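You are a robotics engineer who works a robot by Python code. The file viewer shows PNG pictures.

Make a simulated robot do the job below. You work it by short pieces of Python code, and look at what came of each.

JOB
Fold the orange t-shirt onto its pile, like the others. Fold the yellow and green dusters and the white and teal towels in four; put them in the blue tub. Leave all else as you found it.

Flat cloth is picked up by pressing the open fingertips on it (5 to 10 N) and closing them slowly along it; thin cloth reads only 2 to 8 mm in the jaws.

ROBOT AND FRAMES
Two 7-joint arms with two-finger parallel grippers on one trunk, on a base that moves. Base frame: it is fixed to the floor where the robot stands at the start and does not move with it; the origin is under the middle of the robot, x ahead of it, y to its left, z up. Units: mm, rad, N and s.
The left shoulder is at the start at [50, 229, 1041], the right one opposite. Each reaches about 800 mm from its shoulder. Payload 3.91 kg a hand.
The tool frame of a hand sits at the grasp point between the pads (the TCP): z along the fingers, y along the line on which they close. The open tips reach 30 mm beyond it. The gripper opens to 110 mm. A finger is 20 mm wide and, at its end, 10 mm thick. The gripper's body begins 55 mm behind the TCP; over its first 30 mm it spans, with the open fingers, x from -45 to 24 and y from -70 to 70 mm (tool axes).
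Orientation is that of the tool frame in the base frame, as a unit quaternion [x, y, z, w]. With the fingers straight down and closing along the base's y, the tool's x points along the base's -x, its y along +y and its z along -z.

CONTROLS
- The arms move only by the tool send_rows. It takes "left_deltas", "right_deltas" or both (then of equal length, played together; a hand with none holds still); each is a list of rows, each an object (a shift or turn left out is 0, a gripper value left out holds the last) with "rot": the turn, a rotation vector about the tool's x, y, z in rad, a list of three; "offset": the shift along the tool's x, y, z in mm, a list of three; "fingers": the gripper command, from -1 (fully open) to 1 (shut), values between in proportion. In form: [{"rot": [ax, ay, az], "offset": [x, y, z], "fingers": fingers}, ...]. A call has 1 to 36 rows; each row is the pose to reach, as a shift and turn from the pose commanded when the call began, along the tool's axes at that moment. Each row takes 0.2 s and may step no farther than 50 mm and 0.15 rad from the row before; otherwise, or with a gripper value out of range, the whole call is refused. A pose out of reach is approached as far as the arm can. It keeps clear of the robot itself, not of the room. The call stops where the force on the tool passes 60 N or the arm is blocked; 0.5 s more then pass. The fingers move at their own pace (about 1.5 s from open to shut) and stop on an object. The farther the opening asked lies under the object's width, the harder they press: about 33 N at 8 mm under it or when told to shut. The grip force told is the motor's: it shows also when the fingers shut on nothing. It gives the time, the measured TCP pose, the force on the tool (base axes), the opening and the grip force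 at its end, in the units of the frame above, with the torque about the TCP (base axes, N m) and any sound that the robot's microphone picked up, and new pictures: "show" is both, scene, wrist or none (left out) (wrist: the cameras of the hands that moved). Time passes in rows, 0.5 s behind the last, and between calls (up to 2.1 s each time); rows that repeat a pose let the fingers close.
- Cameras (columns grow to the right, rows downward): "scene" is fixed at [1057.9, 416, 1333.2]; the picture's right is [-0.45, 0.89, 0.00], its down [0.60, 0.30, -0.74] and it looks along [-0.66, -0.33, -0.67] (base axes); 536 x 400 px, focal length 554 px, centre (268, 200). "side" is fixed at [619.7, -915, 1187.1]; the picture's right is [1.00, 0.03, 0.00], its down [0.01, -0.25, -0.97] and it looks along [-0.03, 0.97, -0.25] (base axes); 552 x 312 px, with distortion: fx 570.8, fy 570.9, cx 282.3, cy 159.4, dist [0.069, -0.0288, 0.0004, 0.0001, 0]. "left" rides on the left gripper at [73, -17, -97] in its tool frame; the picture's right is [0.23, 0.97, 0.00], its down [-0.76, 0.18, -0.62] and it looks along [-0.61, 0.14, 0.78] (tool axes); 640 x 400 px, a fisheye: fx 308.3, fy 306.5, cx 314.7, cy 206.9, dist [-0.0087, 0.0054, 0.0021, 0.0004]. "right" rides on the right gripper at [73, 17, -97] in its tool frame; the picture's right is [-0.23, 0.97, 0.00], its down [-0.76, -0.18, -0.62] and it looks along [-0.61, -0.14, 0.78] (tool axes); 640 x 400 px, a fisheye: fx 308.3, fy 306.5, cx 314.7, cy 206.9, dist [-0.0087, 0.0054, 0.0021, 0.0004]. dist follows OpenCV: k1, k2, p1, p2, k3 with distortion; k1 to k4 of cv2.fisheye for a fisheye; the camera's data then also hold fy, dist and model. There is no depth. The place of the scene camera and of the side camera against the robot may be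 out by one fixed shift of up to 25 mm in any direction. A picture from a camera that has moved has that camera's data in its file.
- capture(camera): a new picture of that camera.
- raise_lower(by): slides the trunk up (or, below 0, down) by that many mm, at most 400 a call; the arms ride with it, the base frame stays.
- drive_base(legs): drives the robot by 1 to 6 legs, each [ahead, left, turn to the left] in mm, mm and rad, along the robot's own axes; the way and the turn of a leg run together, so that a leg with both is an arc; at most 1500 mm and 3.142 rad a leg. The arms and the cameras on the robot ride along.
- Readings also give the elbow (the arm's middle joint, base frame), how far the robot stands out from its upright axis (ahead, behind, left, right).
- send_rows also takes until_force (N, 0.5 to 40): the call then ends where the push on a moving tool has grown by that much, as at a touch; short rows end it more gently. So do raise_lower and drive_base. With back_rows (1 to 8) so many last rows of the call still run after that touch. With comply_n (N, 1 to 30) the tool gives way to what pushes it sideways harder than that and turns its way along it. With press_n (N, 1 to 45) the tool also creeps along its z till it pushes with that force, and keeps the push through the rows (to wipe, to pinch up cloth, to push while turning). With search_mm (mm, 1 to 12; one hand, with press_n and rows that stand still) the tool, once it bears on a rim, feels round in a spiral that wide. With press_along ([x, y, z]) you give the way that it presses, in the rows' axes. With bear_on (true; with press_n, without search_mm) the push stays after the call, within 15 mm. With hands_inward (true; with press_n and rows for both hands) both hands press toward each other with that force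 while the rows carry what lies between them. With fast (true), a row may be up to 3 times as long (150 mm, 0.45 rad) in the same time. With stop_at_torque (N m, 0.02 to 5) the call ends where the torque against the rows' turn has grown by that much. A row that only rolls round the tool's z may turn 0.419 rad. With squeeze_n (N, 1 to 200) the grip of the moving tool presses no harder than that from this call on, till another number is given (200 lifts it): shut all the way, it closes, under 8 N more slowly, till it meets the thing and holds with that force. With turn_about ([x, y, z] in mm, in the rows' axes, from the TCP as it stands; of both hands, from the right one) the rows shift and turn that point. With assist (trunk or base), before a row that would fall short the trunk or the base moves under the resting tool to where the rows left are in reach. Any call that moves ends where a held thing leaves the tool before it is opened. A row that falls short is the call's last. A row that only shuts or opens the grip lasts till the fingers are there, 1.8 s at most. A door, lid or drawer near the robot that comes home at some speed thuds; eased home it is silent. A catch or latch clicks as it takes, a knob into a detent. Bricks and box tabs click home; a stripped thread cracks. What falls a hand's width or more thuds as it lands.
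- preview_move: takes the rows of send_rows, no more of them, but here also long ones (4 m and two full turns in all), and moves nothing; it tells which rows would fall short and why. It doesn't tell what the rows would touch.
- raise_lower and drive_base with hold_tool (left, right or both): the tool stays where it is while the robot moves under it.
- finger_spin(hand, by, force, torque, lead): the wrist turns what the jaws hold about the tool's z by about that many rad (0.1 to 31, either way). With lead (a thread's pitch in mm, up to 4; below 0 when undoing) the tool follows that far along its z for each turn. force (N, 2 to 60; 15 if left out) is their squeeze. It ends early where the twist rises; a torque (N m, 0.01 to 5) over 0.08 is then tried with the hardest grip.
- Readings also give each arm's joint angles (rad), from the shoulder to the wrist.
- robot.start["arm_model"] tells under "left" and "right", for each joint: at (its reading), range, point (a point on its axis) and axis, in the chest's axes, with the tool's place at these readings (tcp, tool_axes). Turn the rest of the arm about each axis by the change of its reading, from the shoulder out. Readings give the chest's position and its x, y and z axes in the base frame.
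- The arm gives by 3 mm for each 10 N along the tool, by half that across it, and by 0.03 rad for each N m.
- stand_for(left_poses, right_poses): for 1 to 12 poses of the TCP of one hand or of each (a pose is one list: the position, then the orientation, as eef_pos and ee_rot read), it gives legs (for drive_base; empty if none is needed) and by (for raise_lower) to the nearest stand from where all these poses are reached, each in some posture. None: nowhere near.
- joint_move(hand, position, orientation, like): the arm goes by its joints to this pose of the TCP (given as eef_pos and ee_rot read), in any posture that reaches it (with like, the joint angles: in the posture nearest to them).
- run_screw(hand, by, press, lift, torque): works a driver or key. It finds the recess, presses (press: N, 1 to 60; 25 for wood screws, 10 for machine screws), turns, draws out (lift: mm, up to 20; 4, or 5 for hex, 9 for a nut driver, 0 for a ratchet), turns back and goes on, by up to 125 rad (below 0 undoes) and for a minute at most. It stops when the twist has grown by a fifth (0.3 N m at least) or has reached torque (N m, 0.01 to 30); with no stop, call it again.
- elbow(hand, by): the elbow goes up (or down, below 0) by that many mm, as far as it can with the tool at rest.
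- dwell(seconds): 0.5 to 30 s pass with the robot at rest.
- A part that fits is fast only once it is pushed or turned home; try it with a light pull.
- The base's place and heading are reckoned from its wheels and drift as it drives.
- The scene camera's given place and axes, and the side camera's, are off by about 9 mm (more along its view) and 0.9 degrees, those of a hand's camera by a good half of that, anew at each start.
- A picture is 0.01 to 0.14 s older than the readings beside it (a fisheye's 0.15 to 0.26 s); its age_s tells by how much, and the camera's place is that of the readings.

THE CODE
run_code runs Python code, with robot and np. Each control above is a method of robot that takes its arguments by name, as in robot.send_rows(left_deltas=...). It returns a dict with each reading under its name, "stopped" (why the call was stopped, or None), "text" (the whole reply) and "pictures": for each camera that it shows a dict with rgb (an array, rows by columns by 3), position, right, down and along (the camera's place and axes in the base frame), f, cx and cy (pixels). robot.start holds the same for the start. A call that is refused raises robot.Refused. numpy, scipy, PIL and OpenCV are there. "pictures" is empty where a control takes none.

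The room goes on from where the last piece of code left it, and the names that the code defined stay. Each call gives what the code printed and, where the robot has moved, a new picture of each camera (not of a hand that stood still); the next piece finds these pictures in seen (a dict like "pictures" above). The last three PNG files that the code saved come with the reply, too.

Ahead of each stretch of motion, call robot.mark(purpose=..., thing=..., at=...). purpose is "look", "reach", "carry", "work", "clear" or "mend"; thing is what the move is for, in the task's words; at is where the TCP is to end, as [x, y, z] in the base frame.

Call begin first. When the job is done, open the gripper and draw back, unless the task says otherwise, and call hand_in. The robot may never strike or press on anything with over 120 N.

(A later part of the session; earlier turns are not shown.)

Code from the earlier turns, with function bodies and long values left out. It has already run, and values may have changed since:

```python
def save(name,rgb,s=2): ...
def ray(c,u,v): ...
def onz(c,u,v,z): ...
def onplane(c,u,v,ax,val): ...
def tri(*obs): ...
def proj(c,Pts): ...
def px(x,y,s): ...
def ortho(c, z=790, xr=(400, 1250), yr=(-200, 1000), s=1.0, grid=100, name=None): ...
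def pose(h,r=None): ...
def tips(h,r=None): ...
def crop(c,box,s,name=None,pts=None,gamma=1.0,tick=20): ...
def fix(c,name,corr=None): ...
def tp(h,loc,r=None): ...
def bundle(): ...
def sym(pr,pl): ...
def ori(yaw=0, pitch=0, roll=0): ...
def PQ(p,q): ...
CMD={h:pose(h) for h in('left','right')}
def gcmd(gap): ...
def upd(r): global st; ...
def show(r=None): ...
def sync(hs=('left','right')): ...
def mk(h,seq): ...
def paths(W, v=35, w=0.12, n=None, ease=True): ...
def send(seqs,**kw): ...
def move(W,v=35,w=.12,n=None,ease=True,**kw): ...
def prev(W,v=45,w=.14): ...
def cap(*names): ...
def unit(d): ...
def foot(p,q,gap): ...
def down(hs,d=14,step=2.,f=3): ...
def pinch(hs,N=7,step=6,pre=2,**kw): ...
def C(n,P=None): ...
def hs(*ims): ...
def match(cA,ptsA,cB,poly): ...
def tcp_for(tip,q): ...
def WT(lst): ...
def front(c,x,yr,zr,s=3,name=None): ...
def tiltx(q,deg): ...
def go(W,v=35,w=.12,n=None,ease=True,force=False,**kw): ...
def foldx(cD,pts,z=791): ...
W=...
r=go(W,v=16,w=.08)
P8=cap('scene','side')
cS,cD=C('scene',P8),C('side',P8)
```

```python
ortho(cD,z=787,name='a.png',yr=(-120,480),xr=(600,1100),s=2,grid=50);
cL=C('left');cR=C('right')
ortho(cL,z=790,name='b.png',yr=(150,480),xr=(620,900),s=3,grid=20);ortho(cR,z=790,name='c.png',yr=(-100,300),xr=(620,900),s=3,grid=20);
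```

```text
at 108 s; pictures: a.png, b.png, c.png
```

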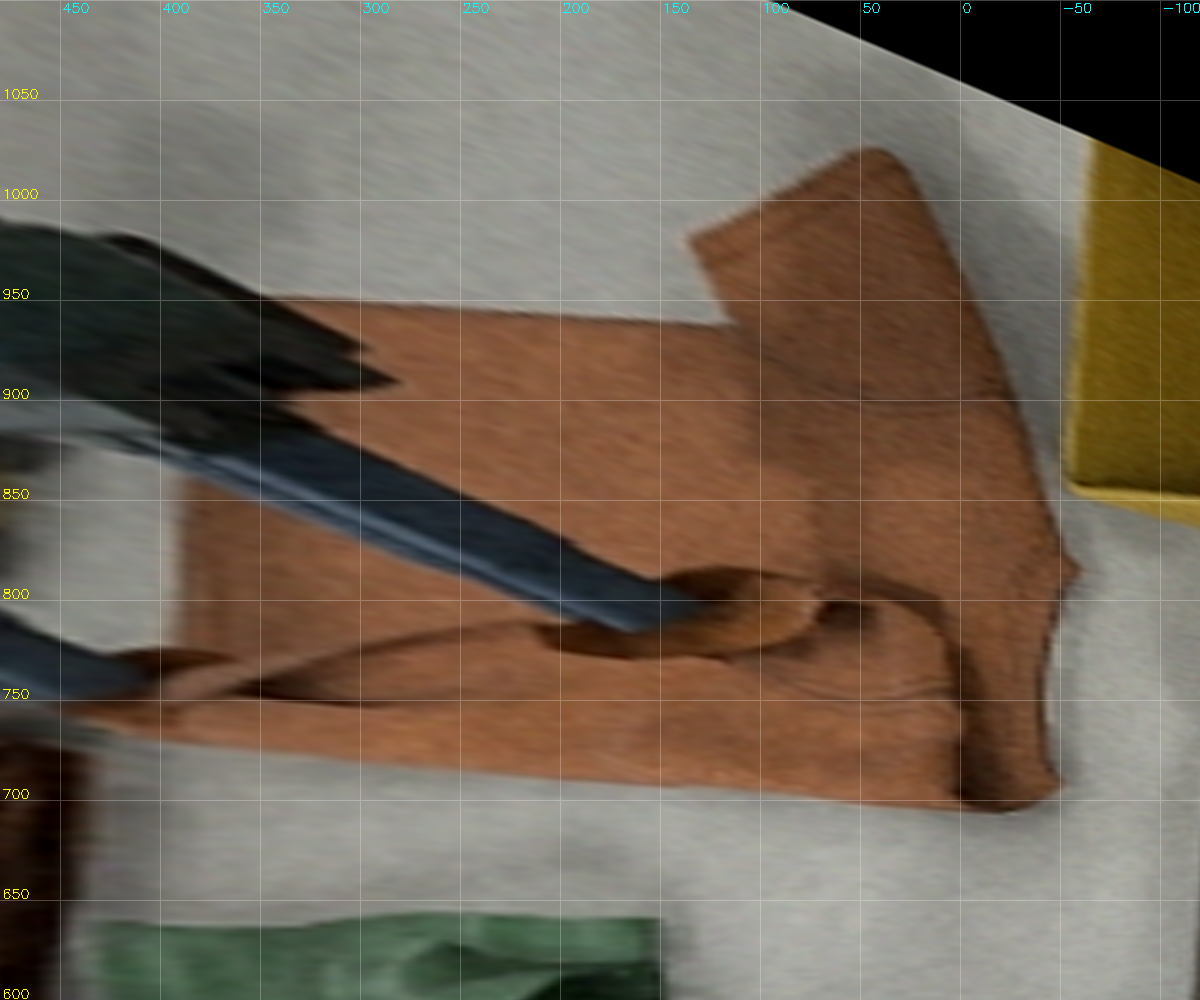

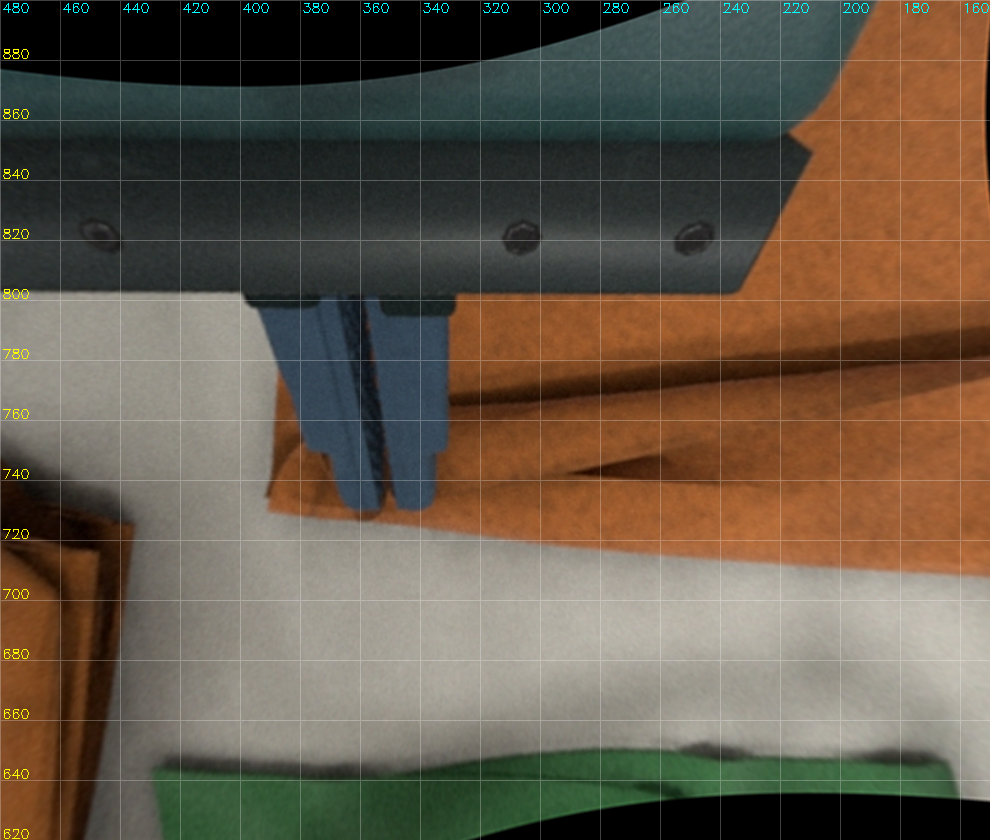

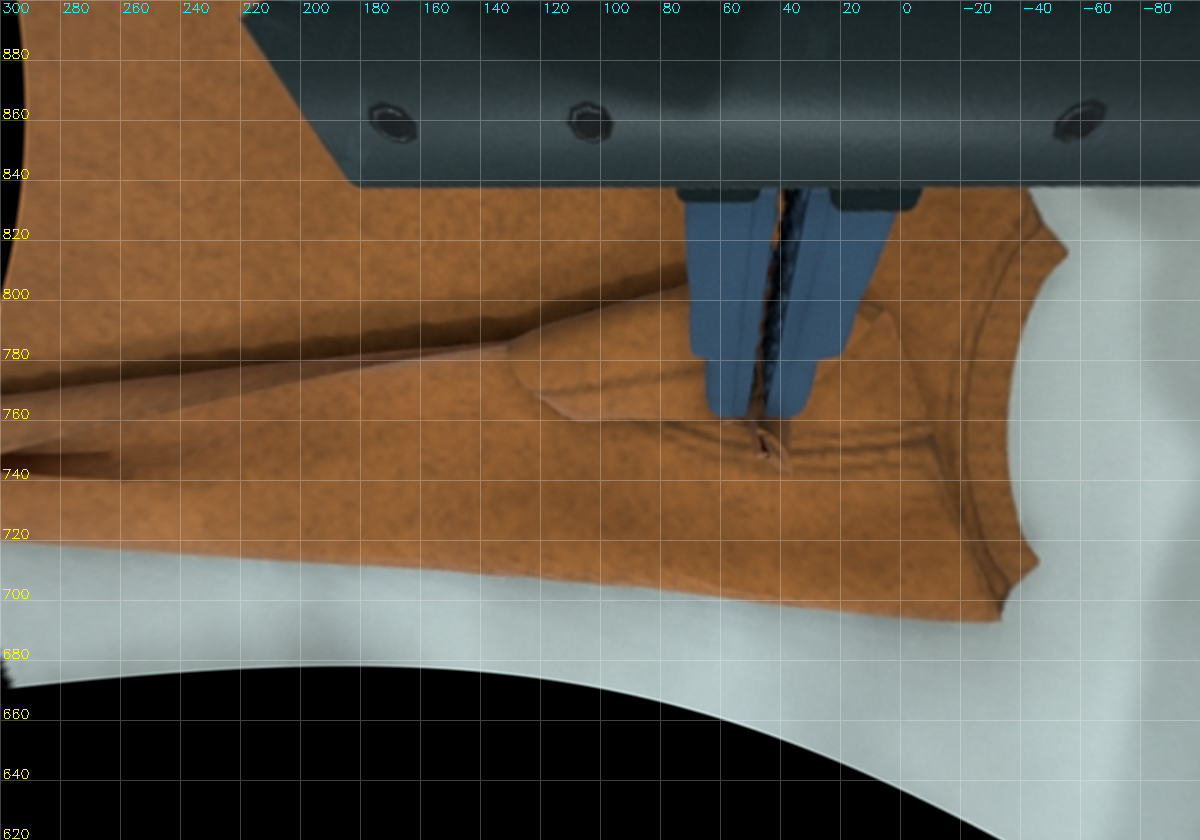

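```python
robot.mark(purpose='mend',thing='orange t-shirt',at=[725,55,855])
W={'left':WT([([712,349,842],ori(0,-50),1.),([662,350,824],ori(0,-60),1.),([682,349,815],ori(0,-56),1.)]),
   'right':WT([([712,55,905],ori(0,-46),1.),([640,57,858],ori(0,-60),1.),([700,55,835],ori(0,-52),1.)])}
r=go(W,v=16,w=.08);show()
P8=cap('scene','side');cS,cD=C('scene',P8),C('side',P8)
ortho(cS,z=791,name='a.png',yr=(-100,480),xr=(600,900),s=2.5,grid=20);crop(cD,(290,160,460,270),8,'b.png',None,.7,10);ortho(cD,z=787,name='c.png',yr=(-120,480),xr=(600,1100),s=2,grid=50);
```

```text
t 112.0 stopped: None
left [706.9 349.2 831.5] F [-0.8, -0.2, 0.5] gap 3.2 gf 33.1 elb [ 638.  521. 1033.] q [ 1.69  0.46 -2.03  1.25  2.45 -1.99  0.74]
right [723.2  55.3 853.2] F [0.6, -0.3, 0.5] gap 3.2 gf 33.1 elb [ 654. -137. 1044.] q [ 1.72  0.31 -1.98  1.16 -0.65  1.96 -2.32]
at 112 s; pictures: scene, right, left, side, a.png, b.png, c.png
```

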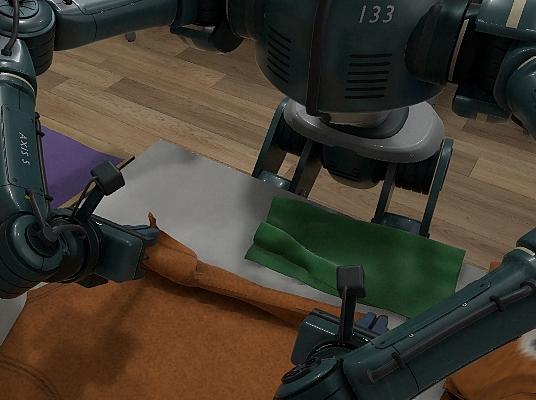

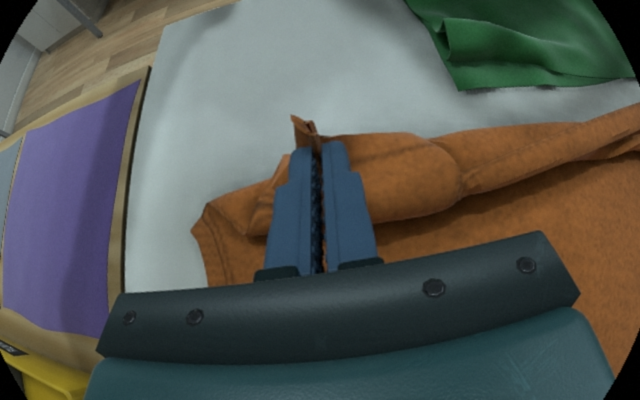

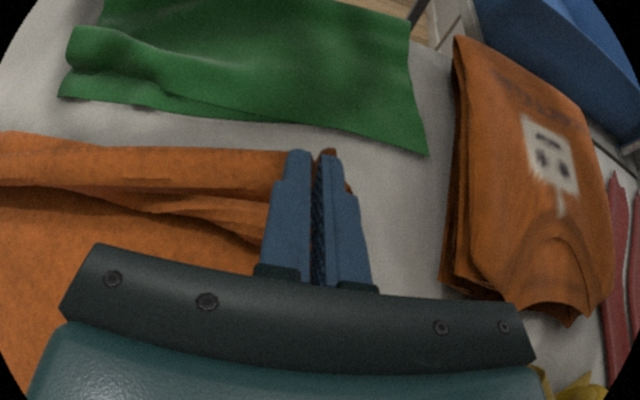

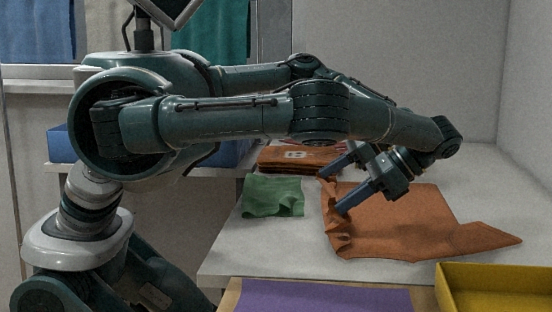

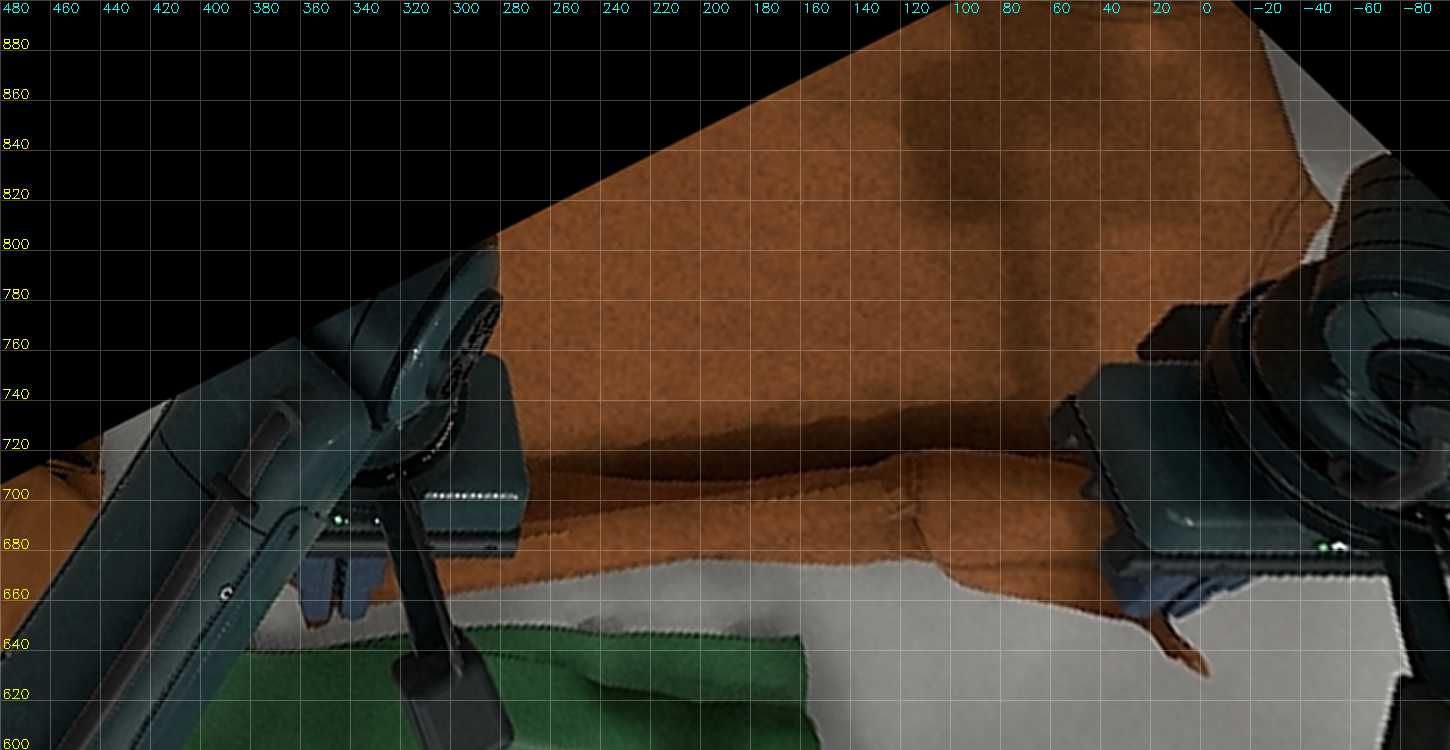

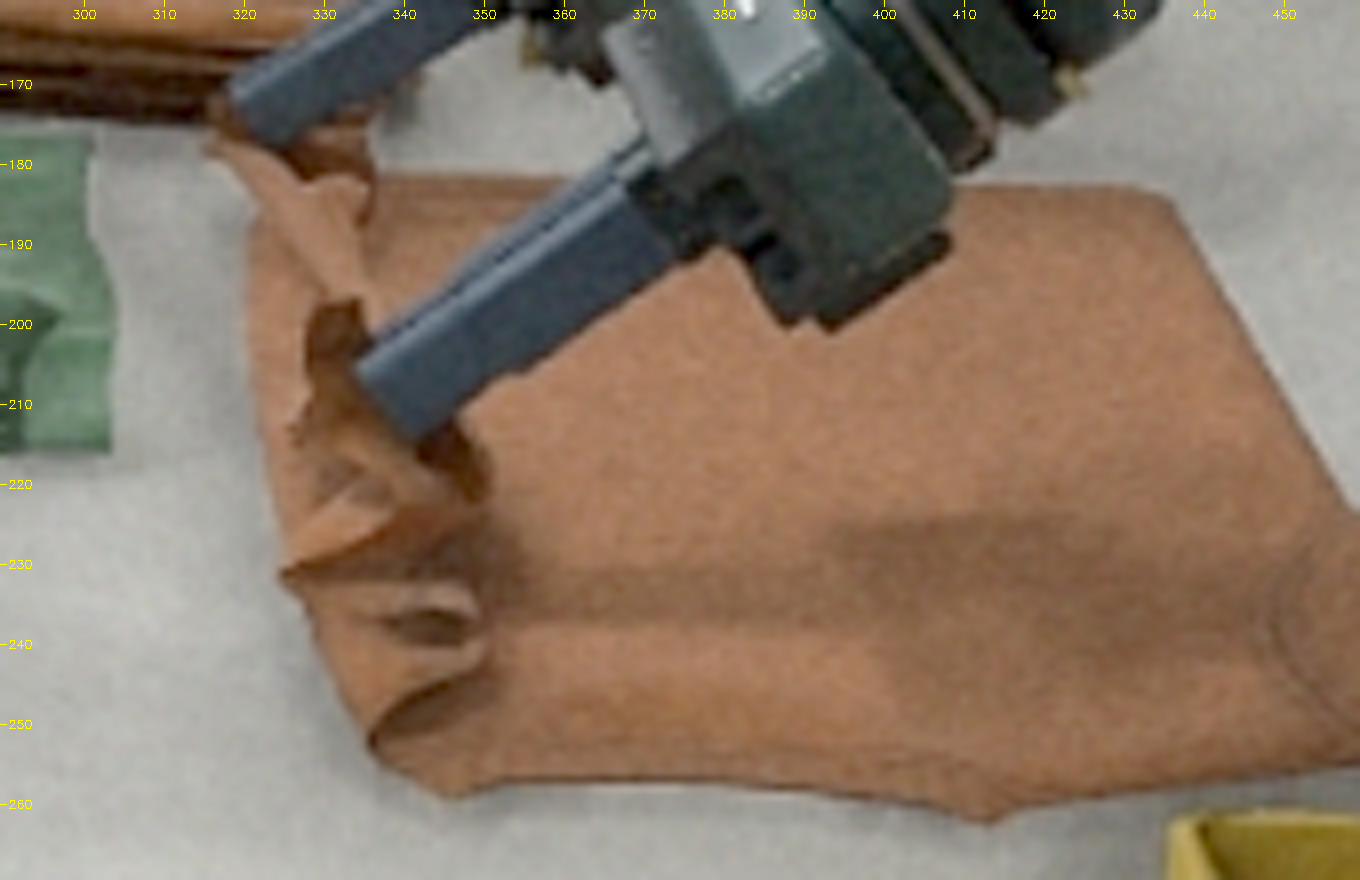

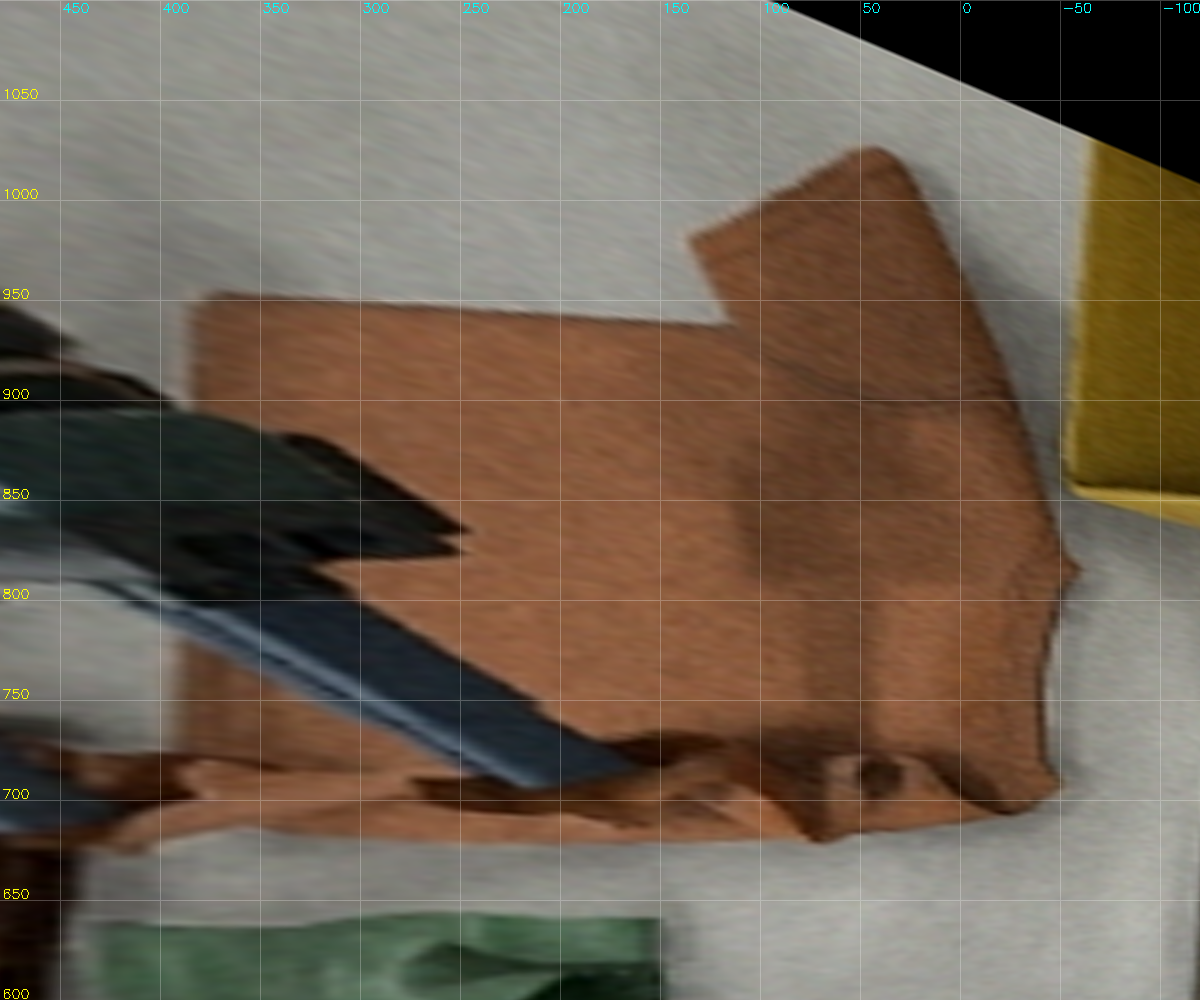

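```python
robot.mark(purpose='work',thing='orange t-shirt',at=[772,52,840])
W={'left':WT([([712,351,808],ori(0,-51),1.)]),'right':WT([([752,52,818],ori(0,-42),1.)])}
r=go(W,v=14,w=.08);show()
P8=cap('scene','side');cS,cD=C('scene',P8),C('side',P8)
ortho(cS,z=791,name='a.png',yr=(-100,480),xr=(600,900),s=2.5,grid=20);crop(cD,(290,160,460,270),8,'b.png',None,.7,10);ortho(cD,z=790,name='c.png',yr=(-120,480),xr=(600,1100),s=2,grid=50);
```

```text
t 113.5 stopped: None
left [735.5 350.9 827.2] F [-0.4, -0.4, 0.4] gap 3.2 gf 32.7 elb [ 643.  509. 1032.] q [ 1.68  0.42 -2.01  1.14  2.38 -1.99  0.68]
right [771.6  52.7 840.6] F [0.2, 0.0, 0.3] gap 3.2 gf 33.0 elb [ 659. -118. 1042.] q [ 1.71  0.25 -1.97  0.99 -0.79  1.92 -2.43]
at 114 s; pictures: scene, right, left, side, a.png, b.png, c.png
```

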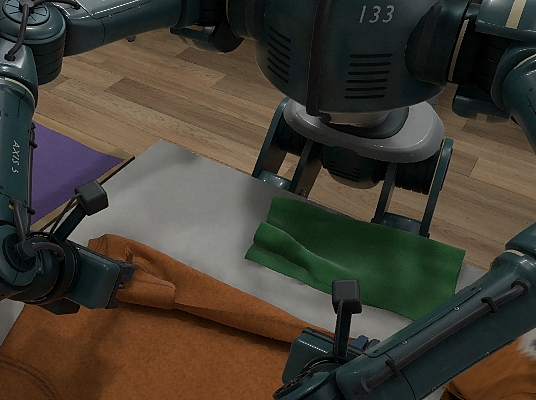

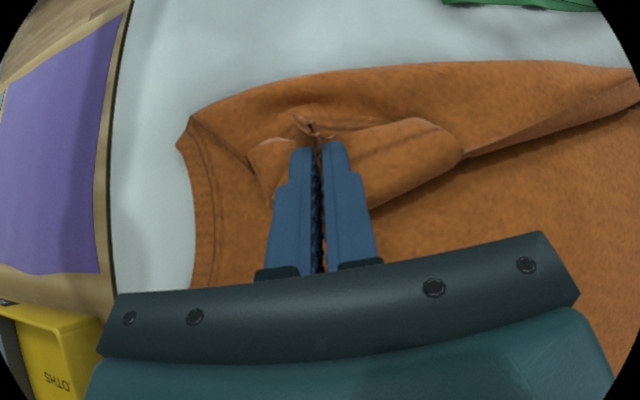

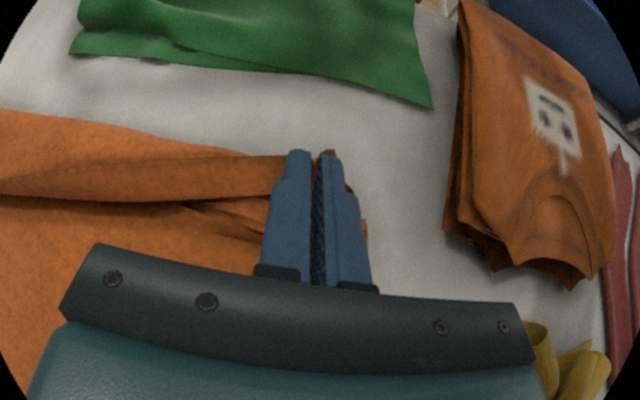

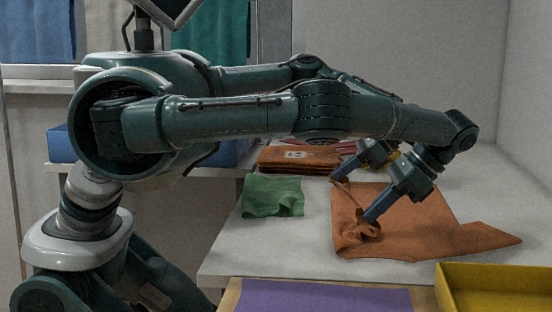

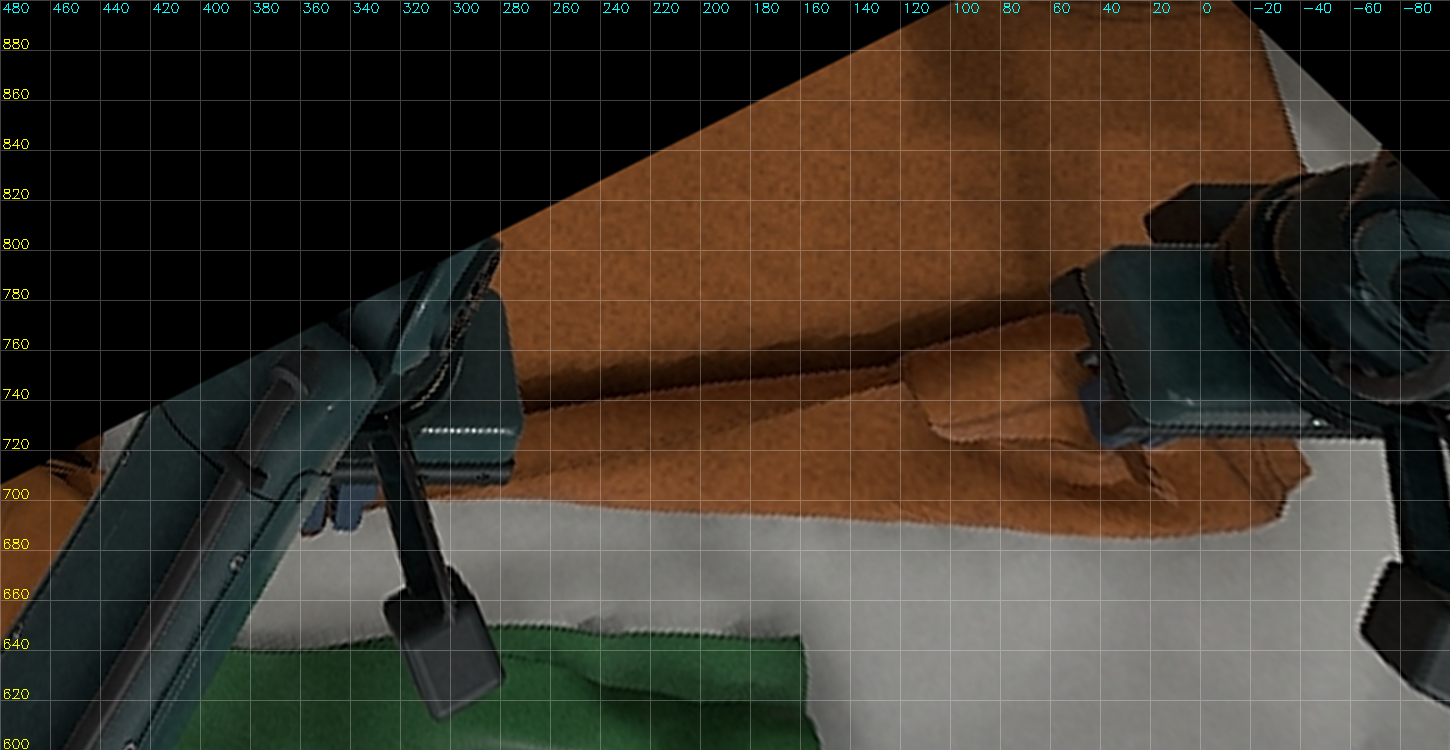

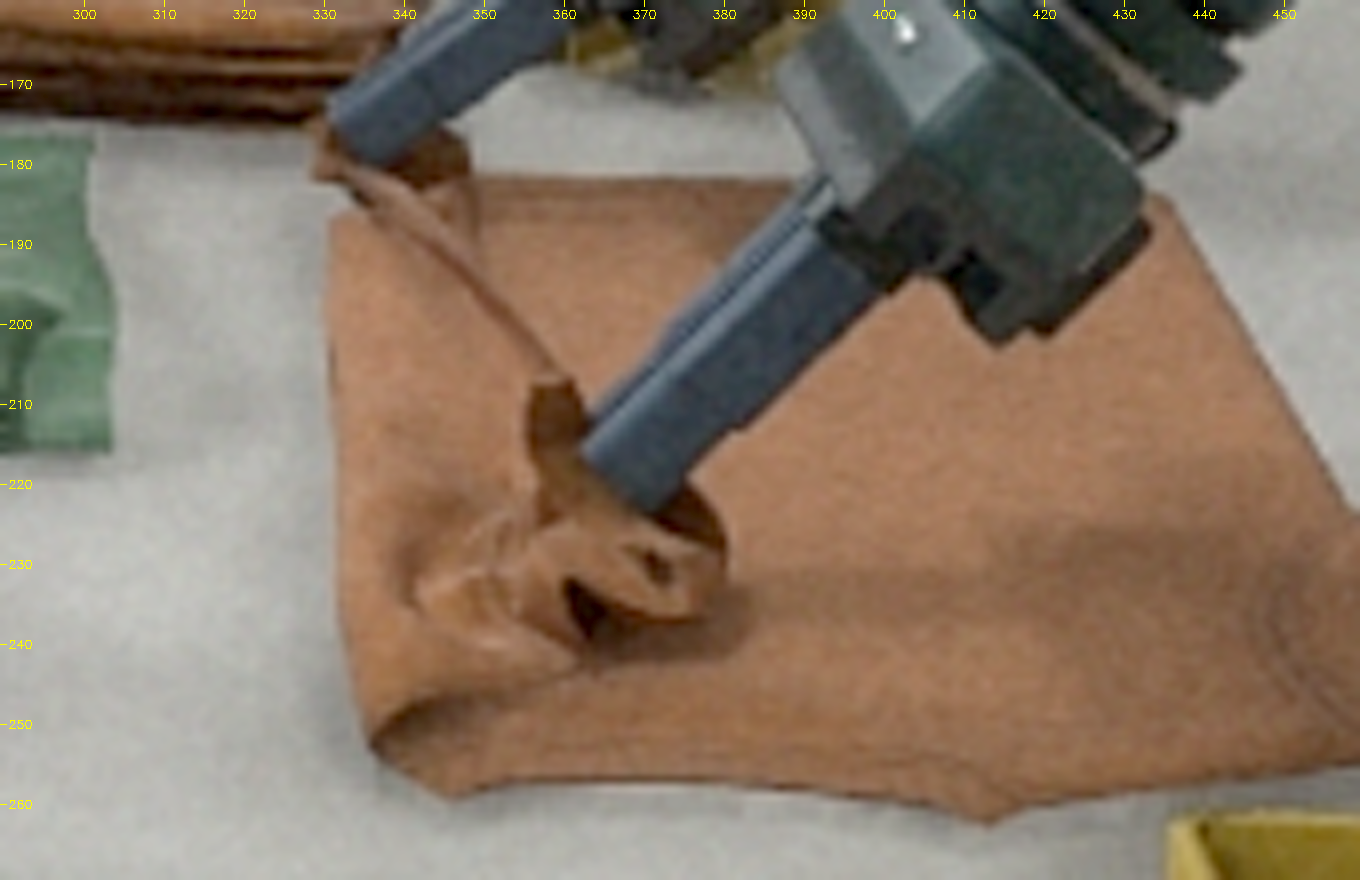

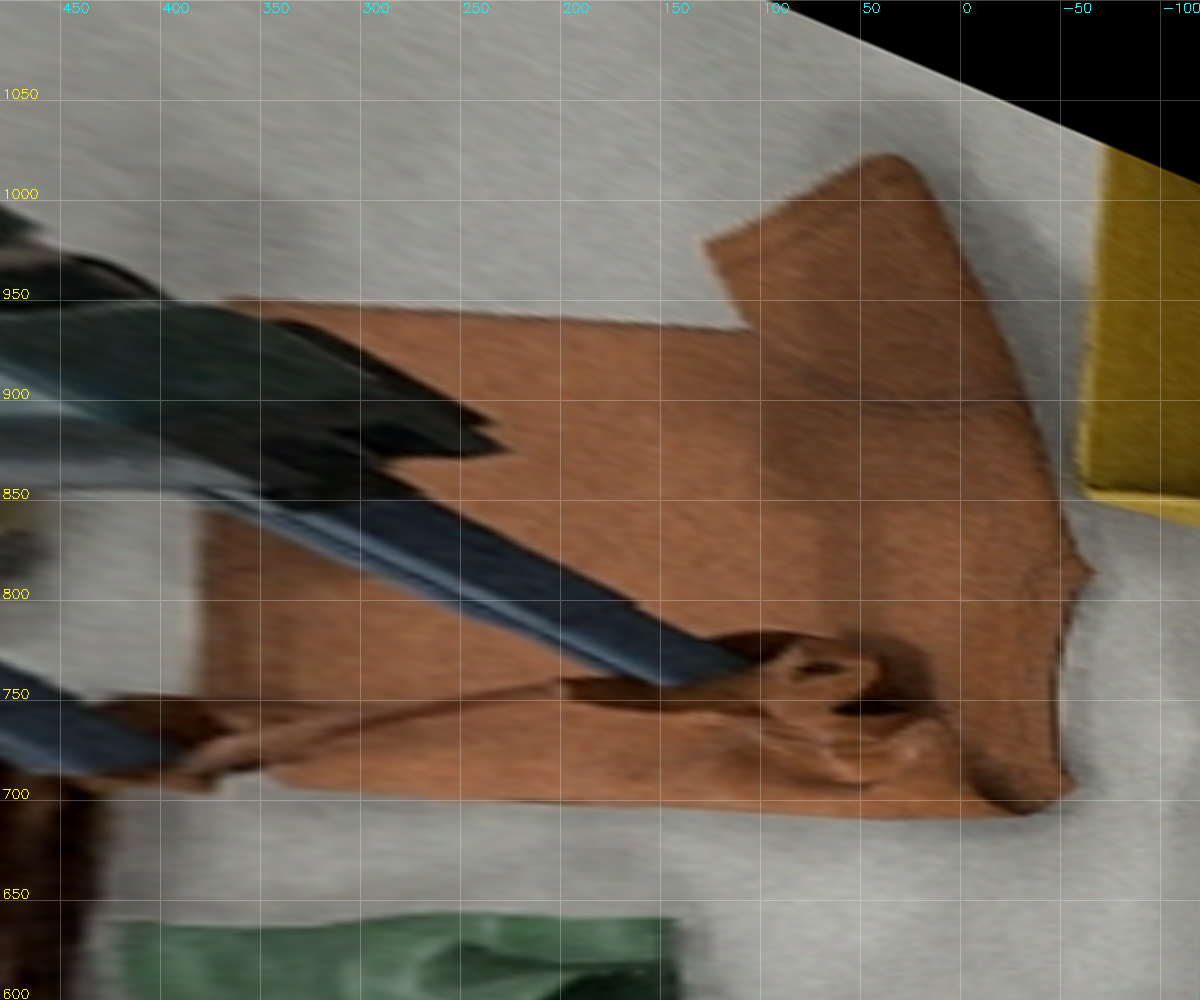

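```python
pl,ql=CMD['left']
robot.mark(purpose='clear',thing='orange t-shirt',at=[780,352,880])
r=go({'left':[(pl+[3,0,0],ql,gcmd(22)),(pl+[18,0,0],ori(0,-46),gcmd(30)),(pl+[40,0,12],ori(0,-36),gcmd(32)),(pl+[45,0,55],ori(0,-10),gcmd(34))]},v=10,w=.12);show()
P8=cap('scene','side','left');cS,cD=C('scene',P8),C('side',P8)
ortho(cS,z=791,name='a.png',yr=(-100,480),xr=(600,900),s=2.5,grid=20);crop(cD,(290,160,460,270),8,'b.png',None,.7,10);
```

```text
t 116.0 stopped: None
left [780.3 351.  881.5] F [-0.2, 0.5, 0.0] gap 33.3 gf 0.0 elb [ 600.  559. 1107.] q [ 1.98  0.6  -1.98  1.54  2.05 -1.54  0.82]
right [771.8  52.2 840.4] F [0.5, -0.5, 0.5] gap 3.2 gf 33.1 elb [ 659. -118. 1042.] q [ 1.71  0.25 -1.97  0.99 -0.79  1.92 -2.43]
at 116 s; pictures: scene, left, side, a.png, b.png
```

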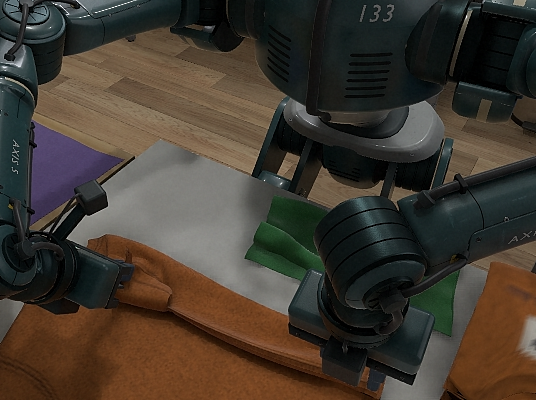

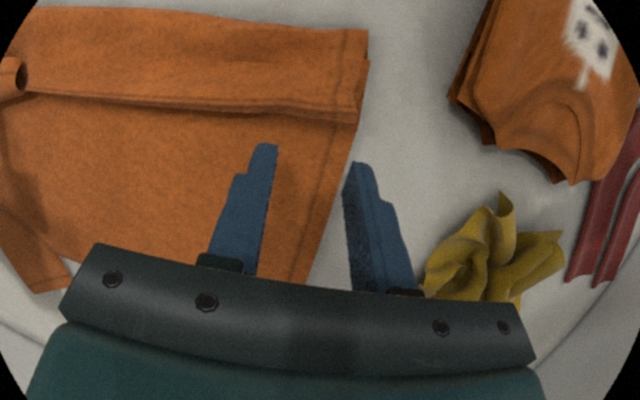

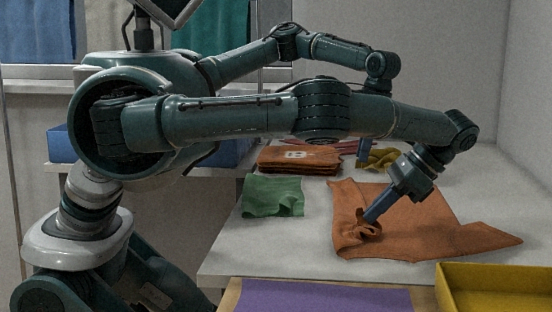

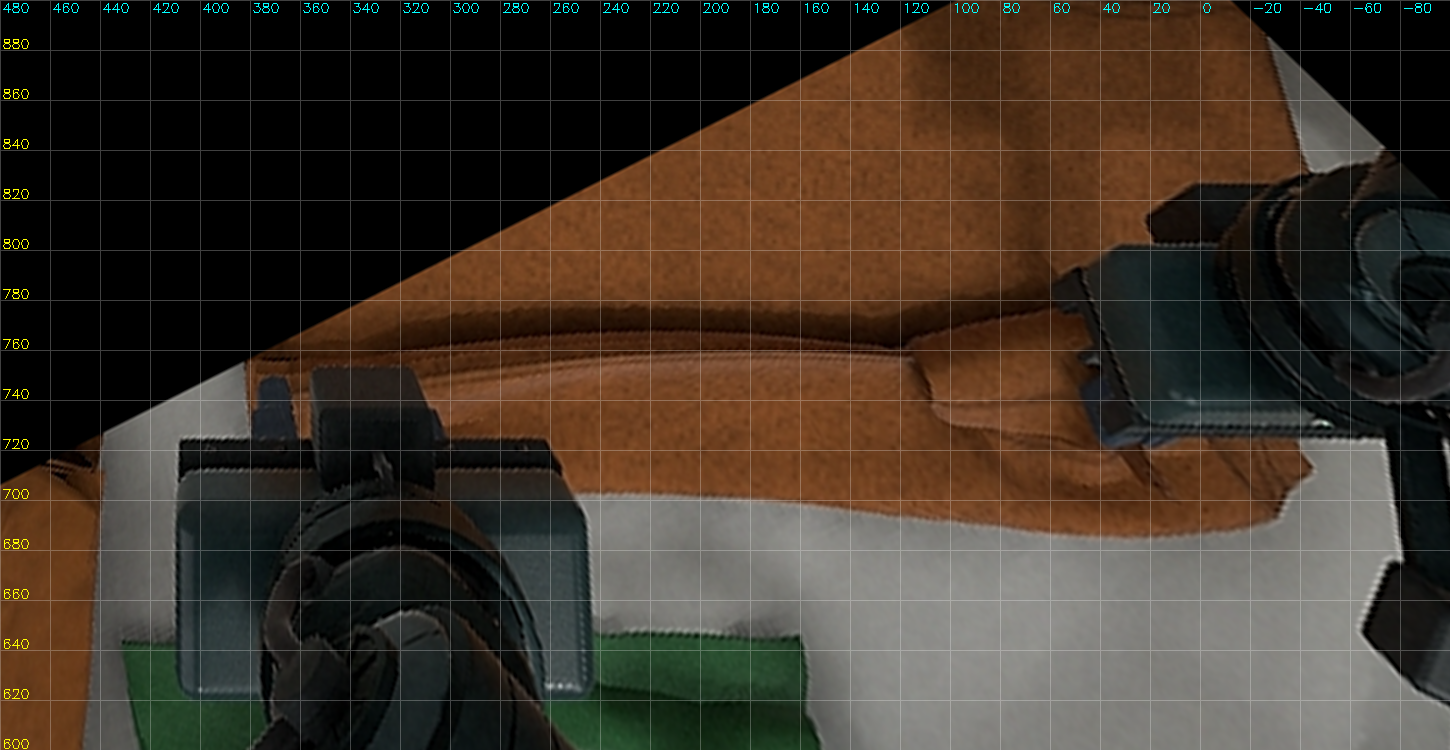

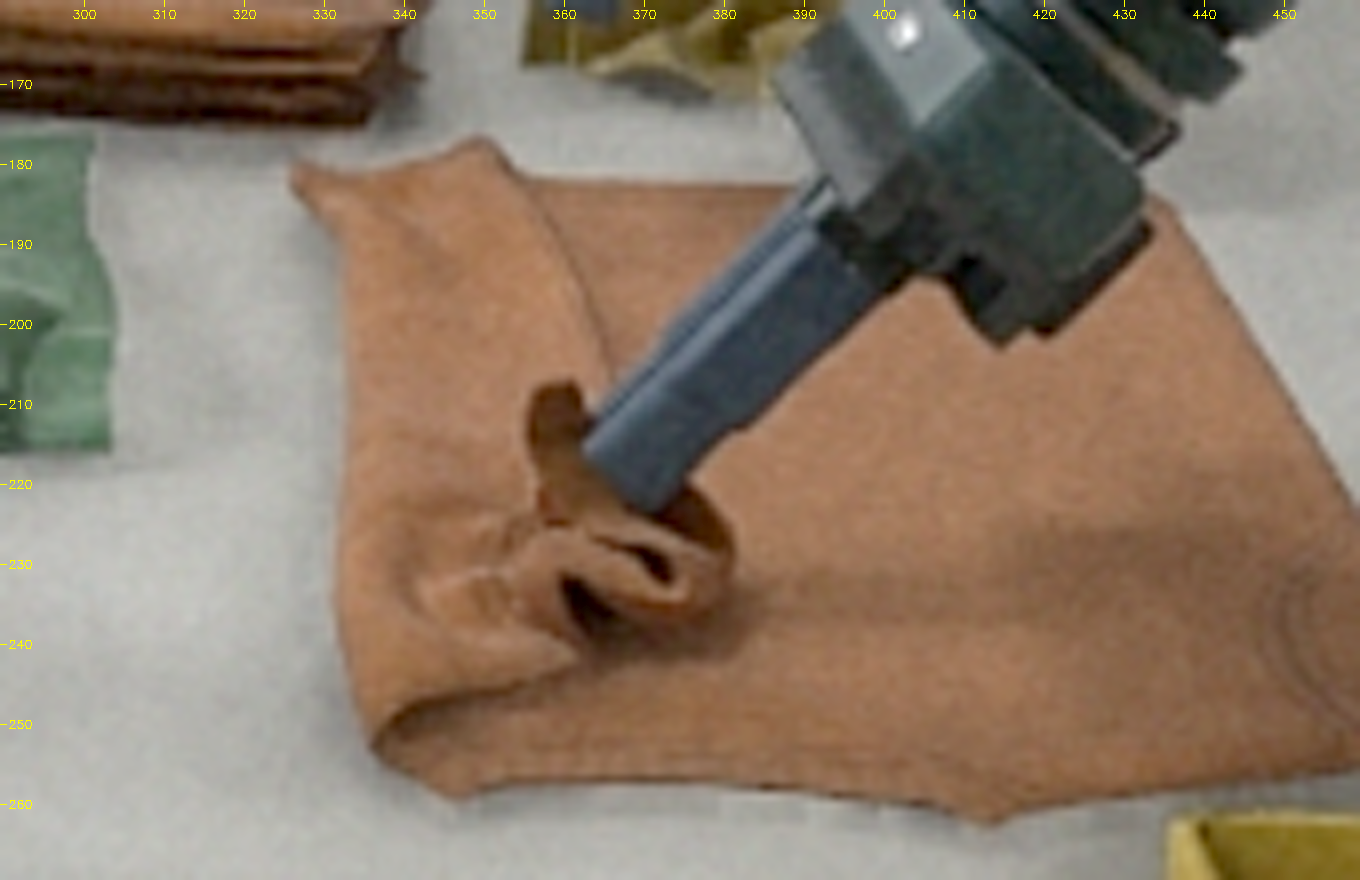

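```python
P8=cap('scene','side','left','right');cS,cD,cL,cR=[C(n,P8) for n in('scene','side','left','right')]
crop(cL,(0,0,420,200),3.8,'a.png',None,.7);crop(cR,(160,40,560,260),3.8,'b.png',None,.7);ortho(cL,z=792,name='c.png',yr=(50,480),xr=(640,960),s=3,grid=20);
```

```text
at 116 s; pictures: a.png, b.png, c.png
```

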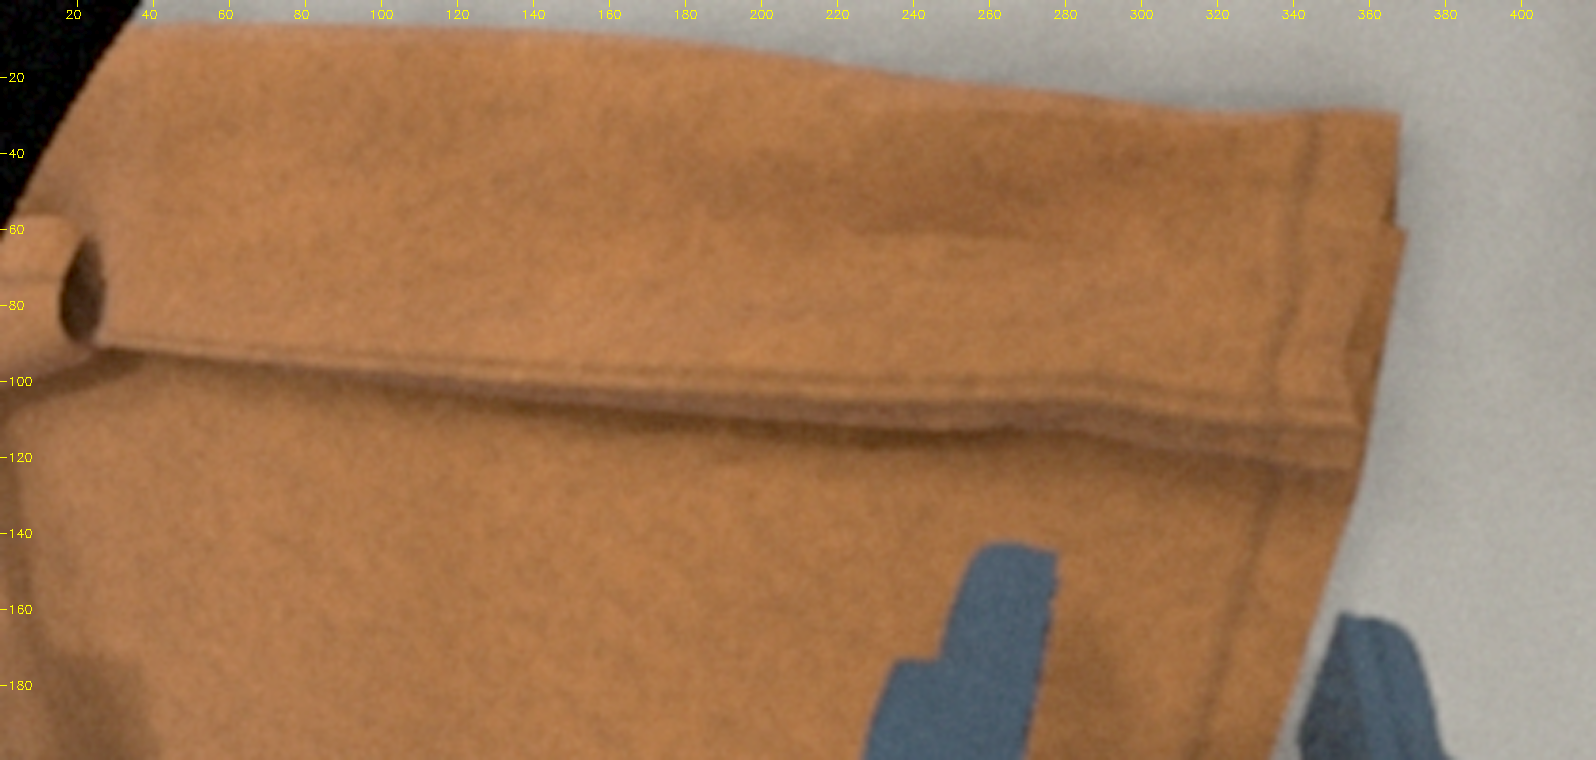

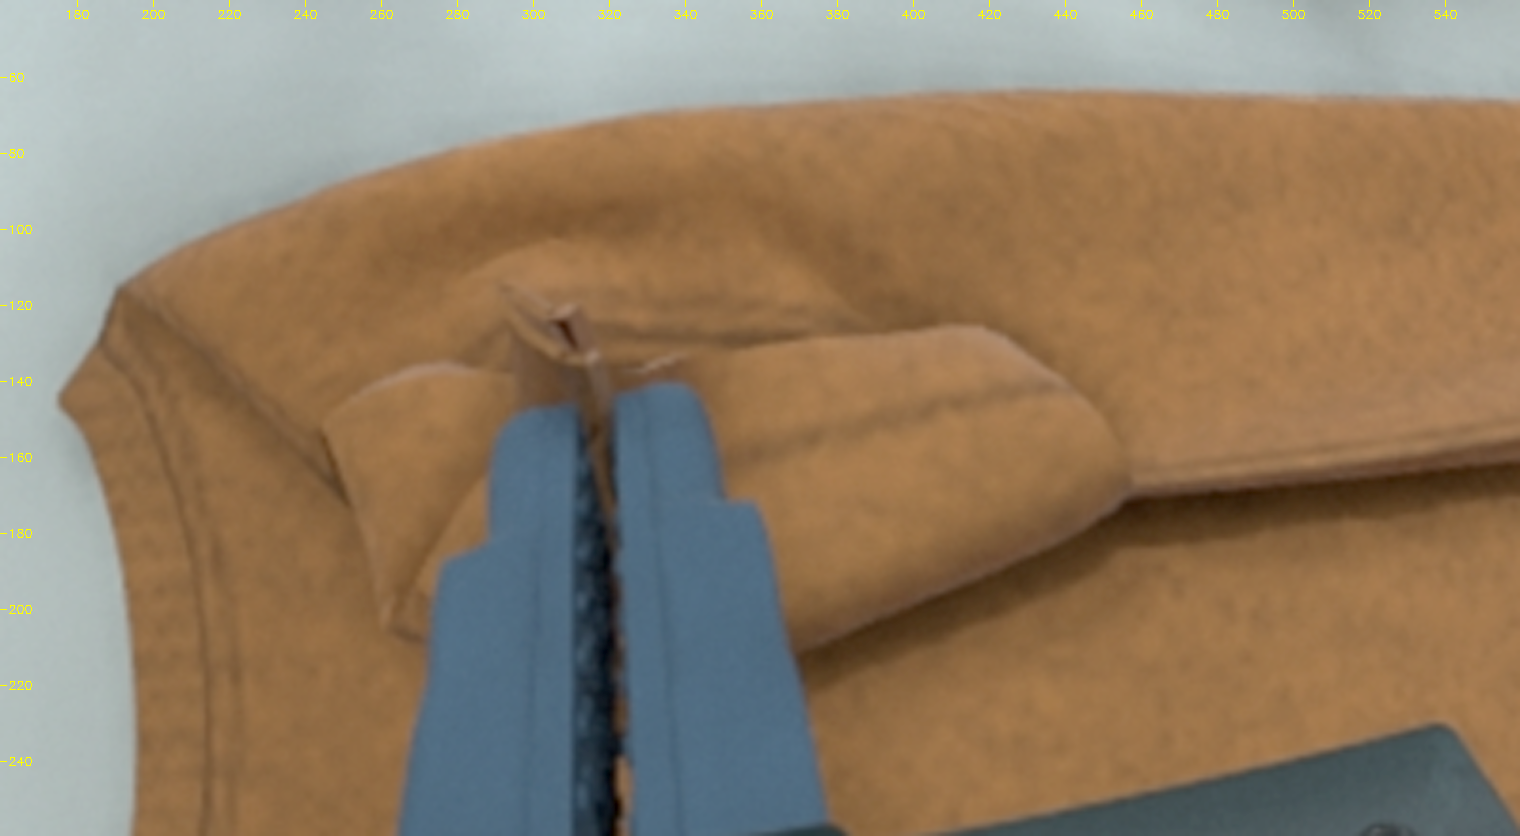

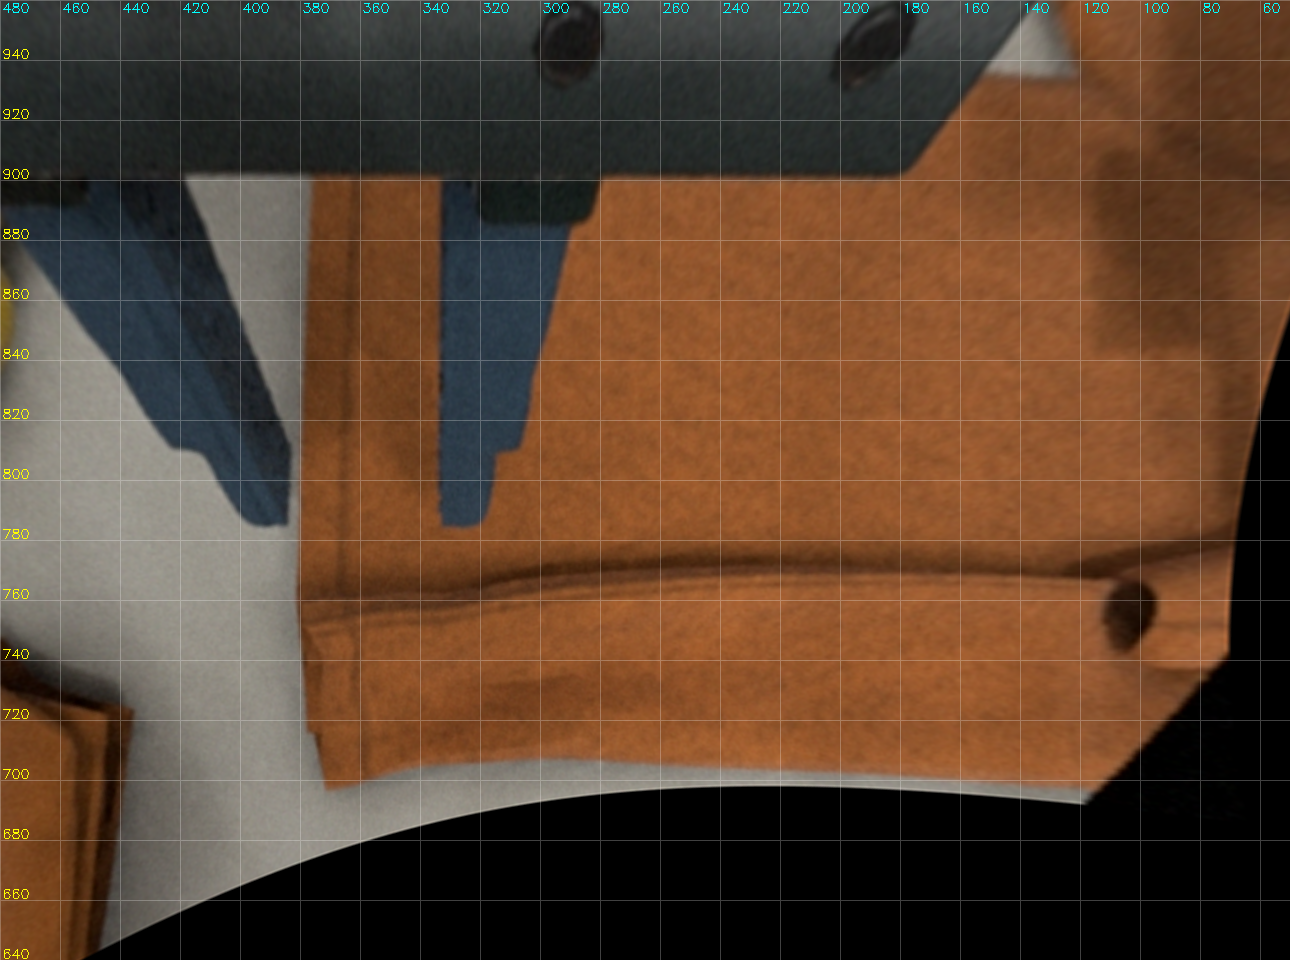

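```python
qP=ori(-90,35)
robot.mark(purpose='work',thing='orange t-shirt',at=[714,122,815])
W={'left':WT([([740,230,850],ori(-50,15),gcmd(10)),([714,108,825],qP,1.),([714,105,795],qP,1.)])}
r=go(W,v=30,w=.13)
if r:
    r=send({'left':[(CMD['left'][0],qP,None)]*3},press_n=5,press_along=[float(x) for x in qP.inv().apply([0,0,-1])]);show()
    r=go({'right':WT([([790,50,824],ori(0,-32),1.),([808,48,815],ori(0,-27),1.)])},v=12,w=.08);show()
P8=cap('scene','side','right');cS,cD,cR=[C(n,P8) for n in('scene','side','right')]
crop(cD,(290,160,460,270),8,'b.png',None,.7,10);crop(cR,(120,0,560,260),3.5,'a.png',None,.7);
```

```text
t 120.4 stopped: None
left [713.7 122.3 816.7] F [-0.2, 1.1, 5.5] gap 0.0 gf 25.3 elb [ 639.  519. 1021.] q [ 1.63  0.46 -1.75  1.86  1.72 -0.81 -0.25]
right [771.6  52.3 840.7] F [0.5, -0.5, 0.5] gap 3.2 gf 32.8 elb [ 659. -118. 1042.] q [ 1.71  0.25 -1.97  0.99 -0.79  1.92 -2.43]
t 122.1 stopped: None
left [714.8 121.7 817. ] F [1.8, -1.5, 4.6] gap 0.0 gf 25.3 elb [ 640.  519. 1021.] q [ 1.63  0.46 -1.75  1.86  1.72 -0.8  -0.25]
right [820.4  49.  841.5] F [-2.6, 1.4, -0.2] gap 3.2 gf 33.0 elb [ 657. -113. 1058.] q [ 1.76  0.23 -2.    0.94 -0.91  1.77 -2.51]
at 122 s; pictures: scene, right, left, side, b.png, a.png
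```

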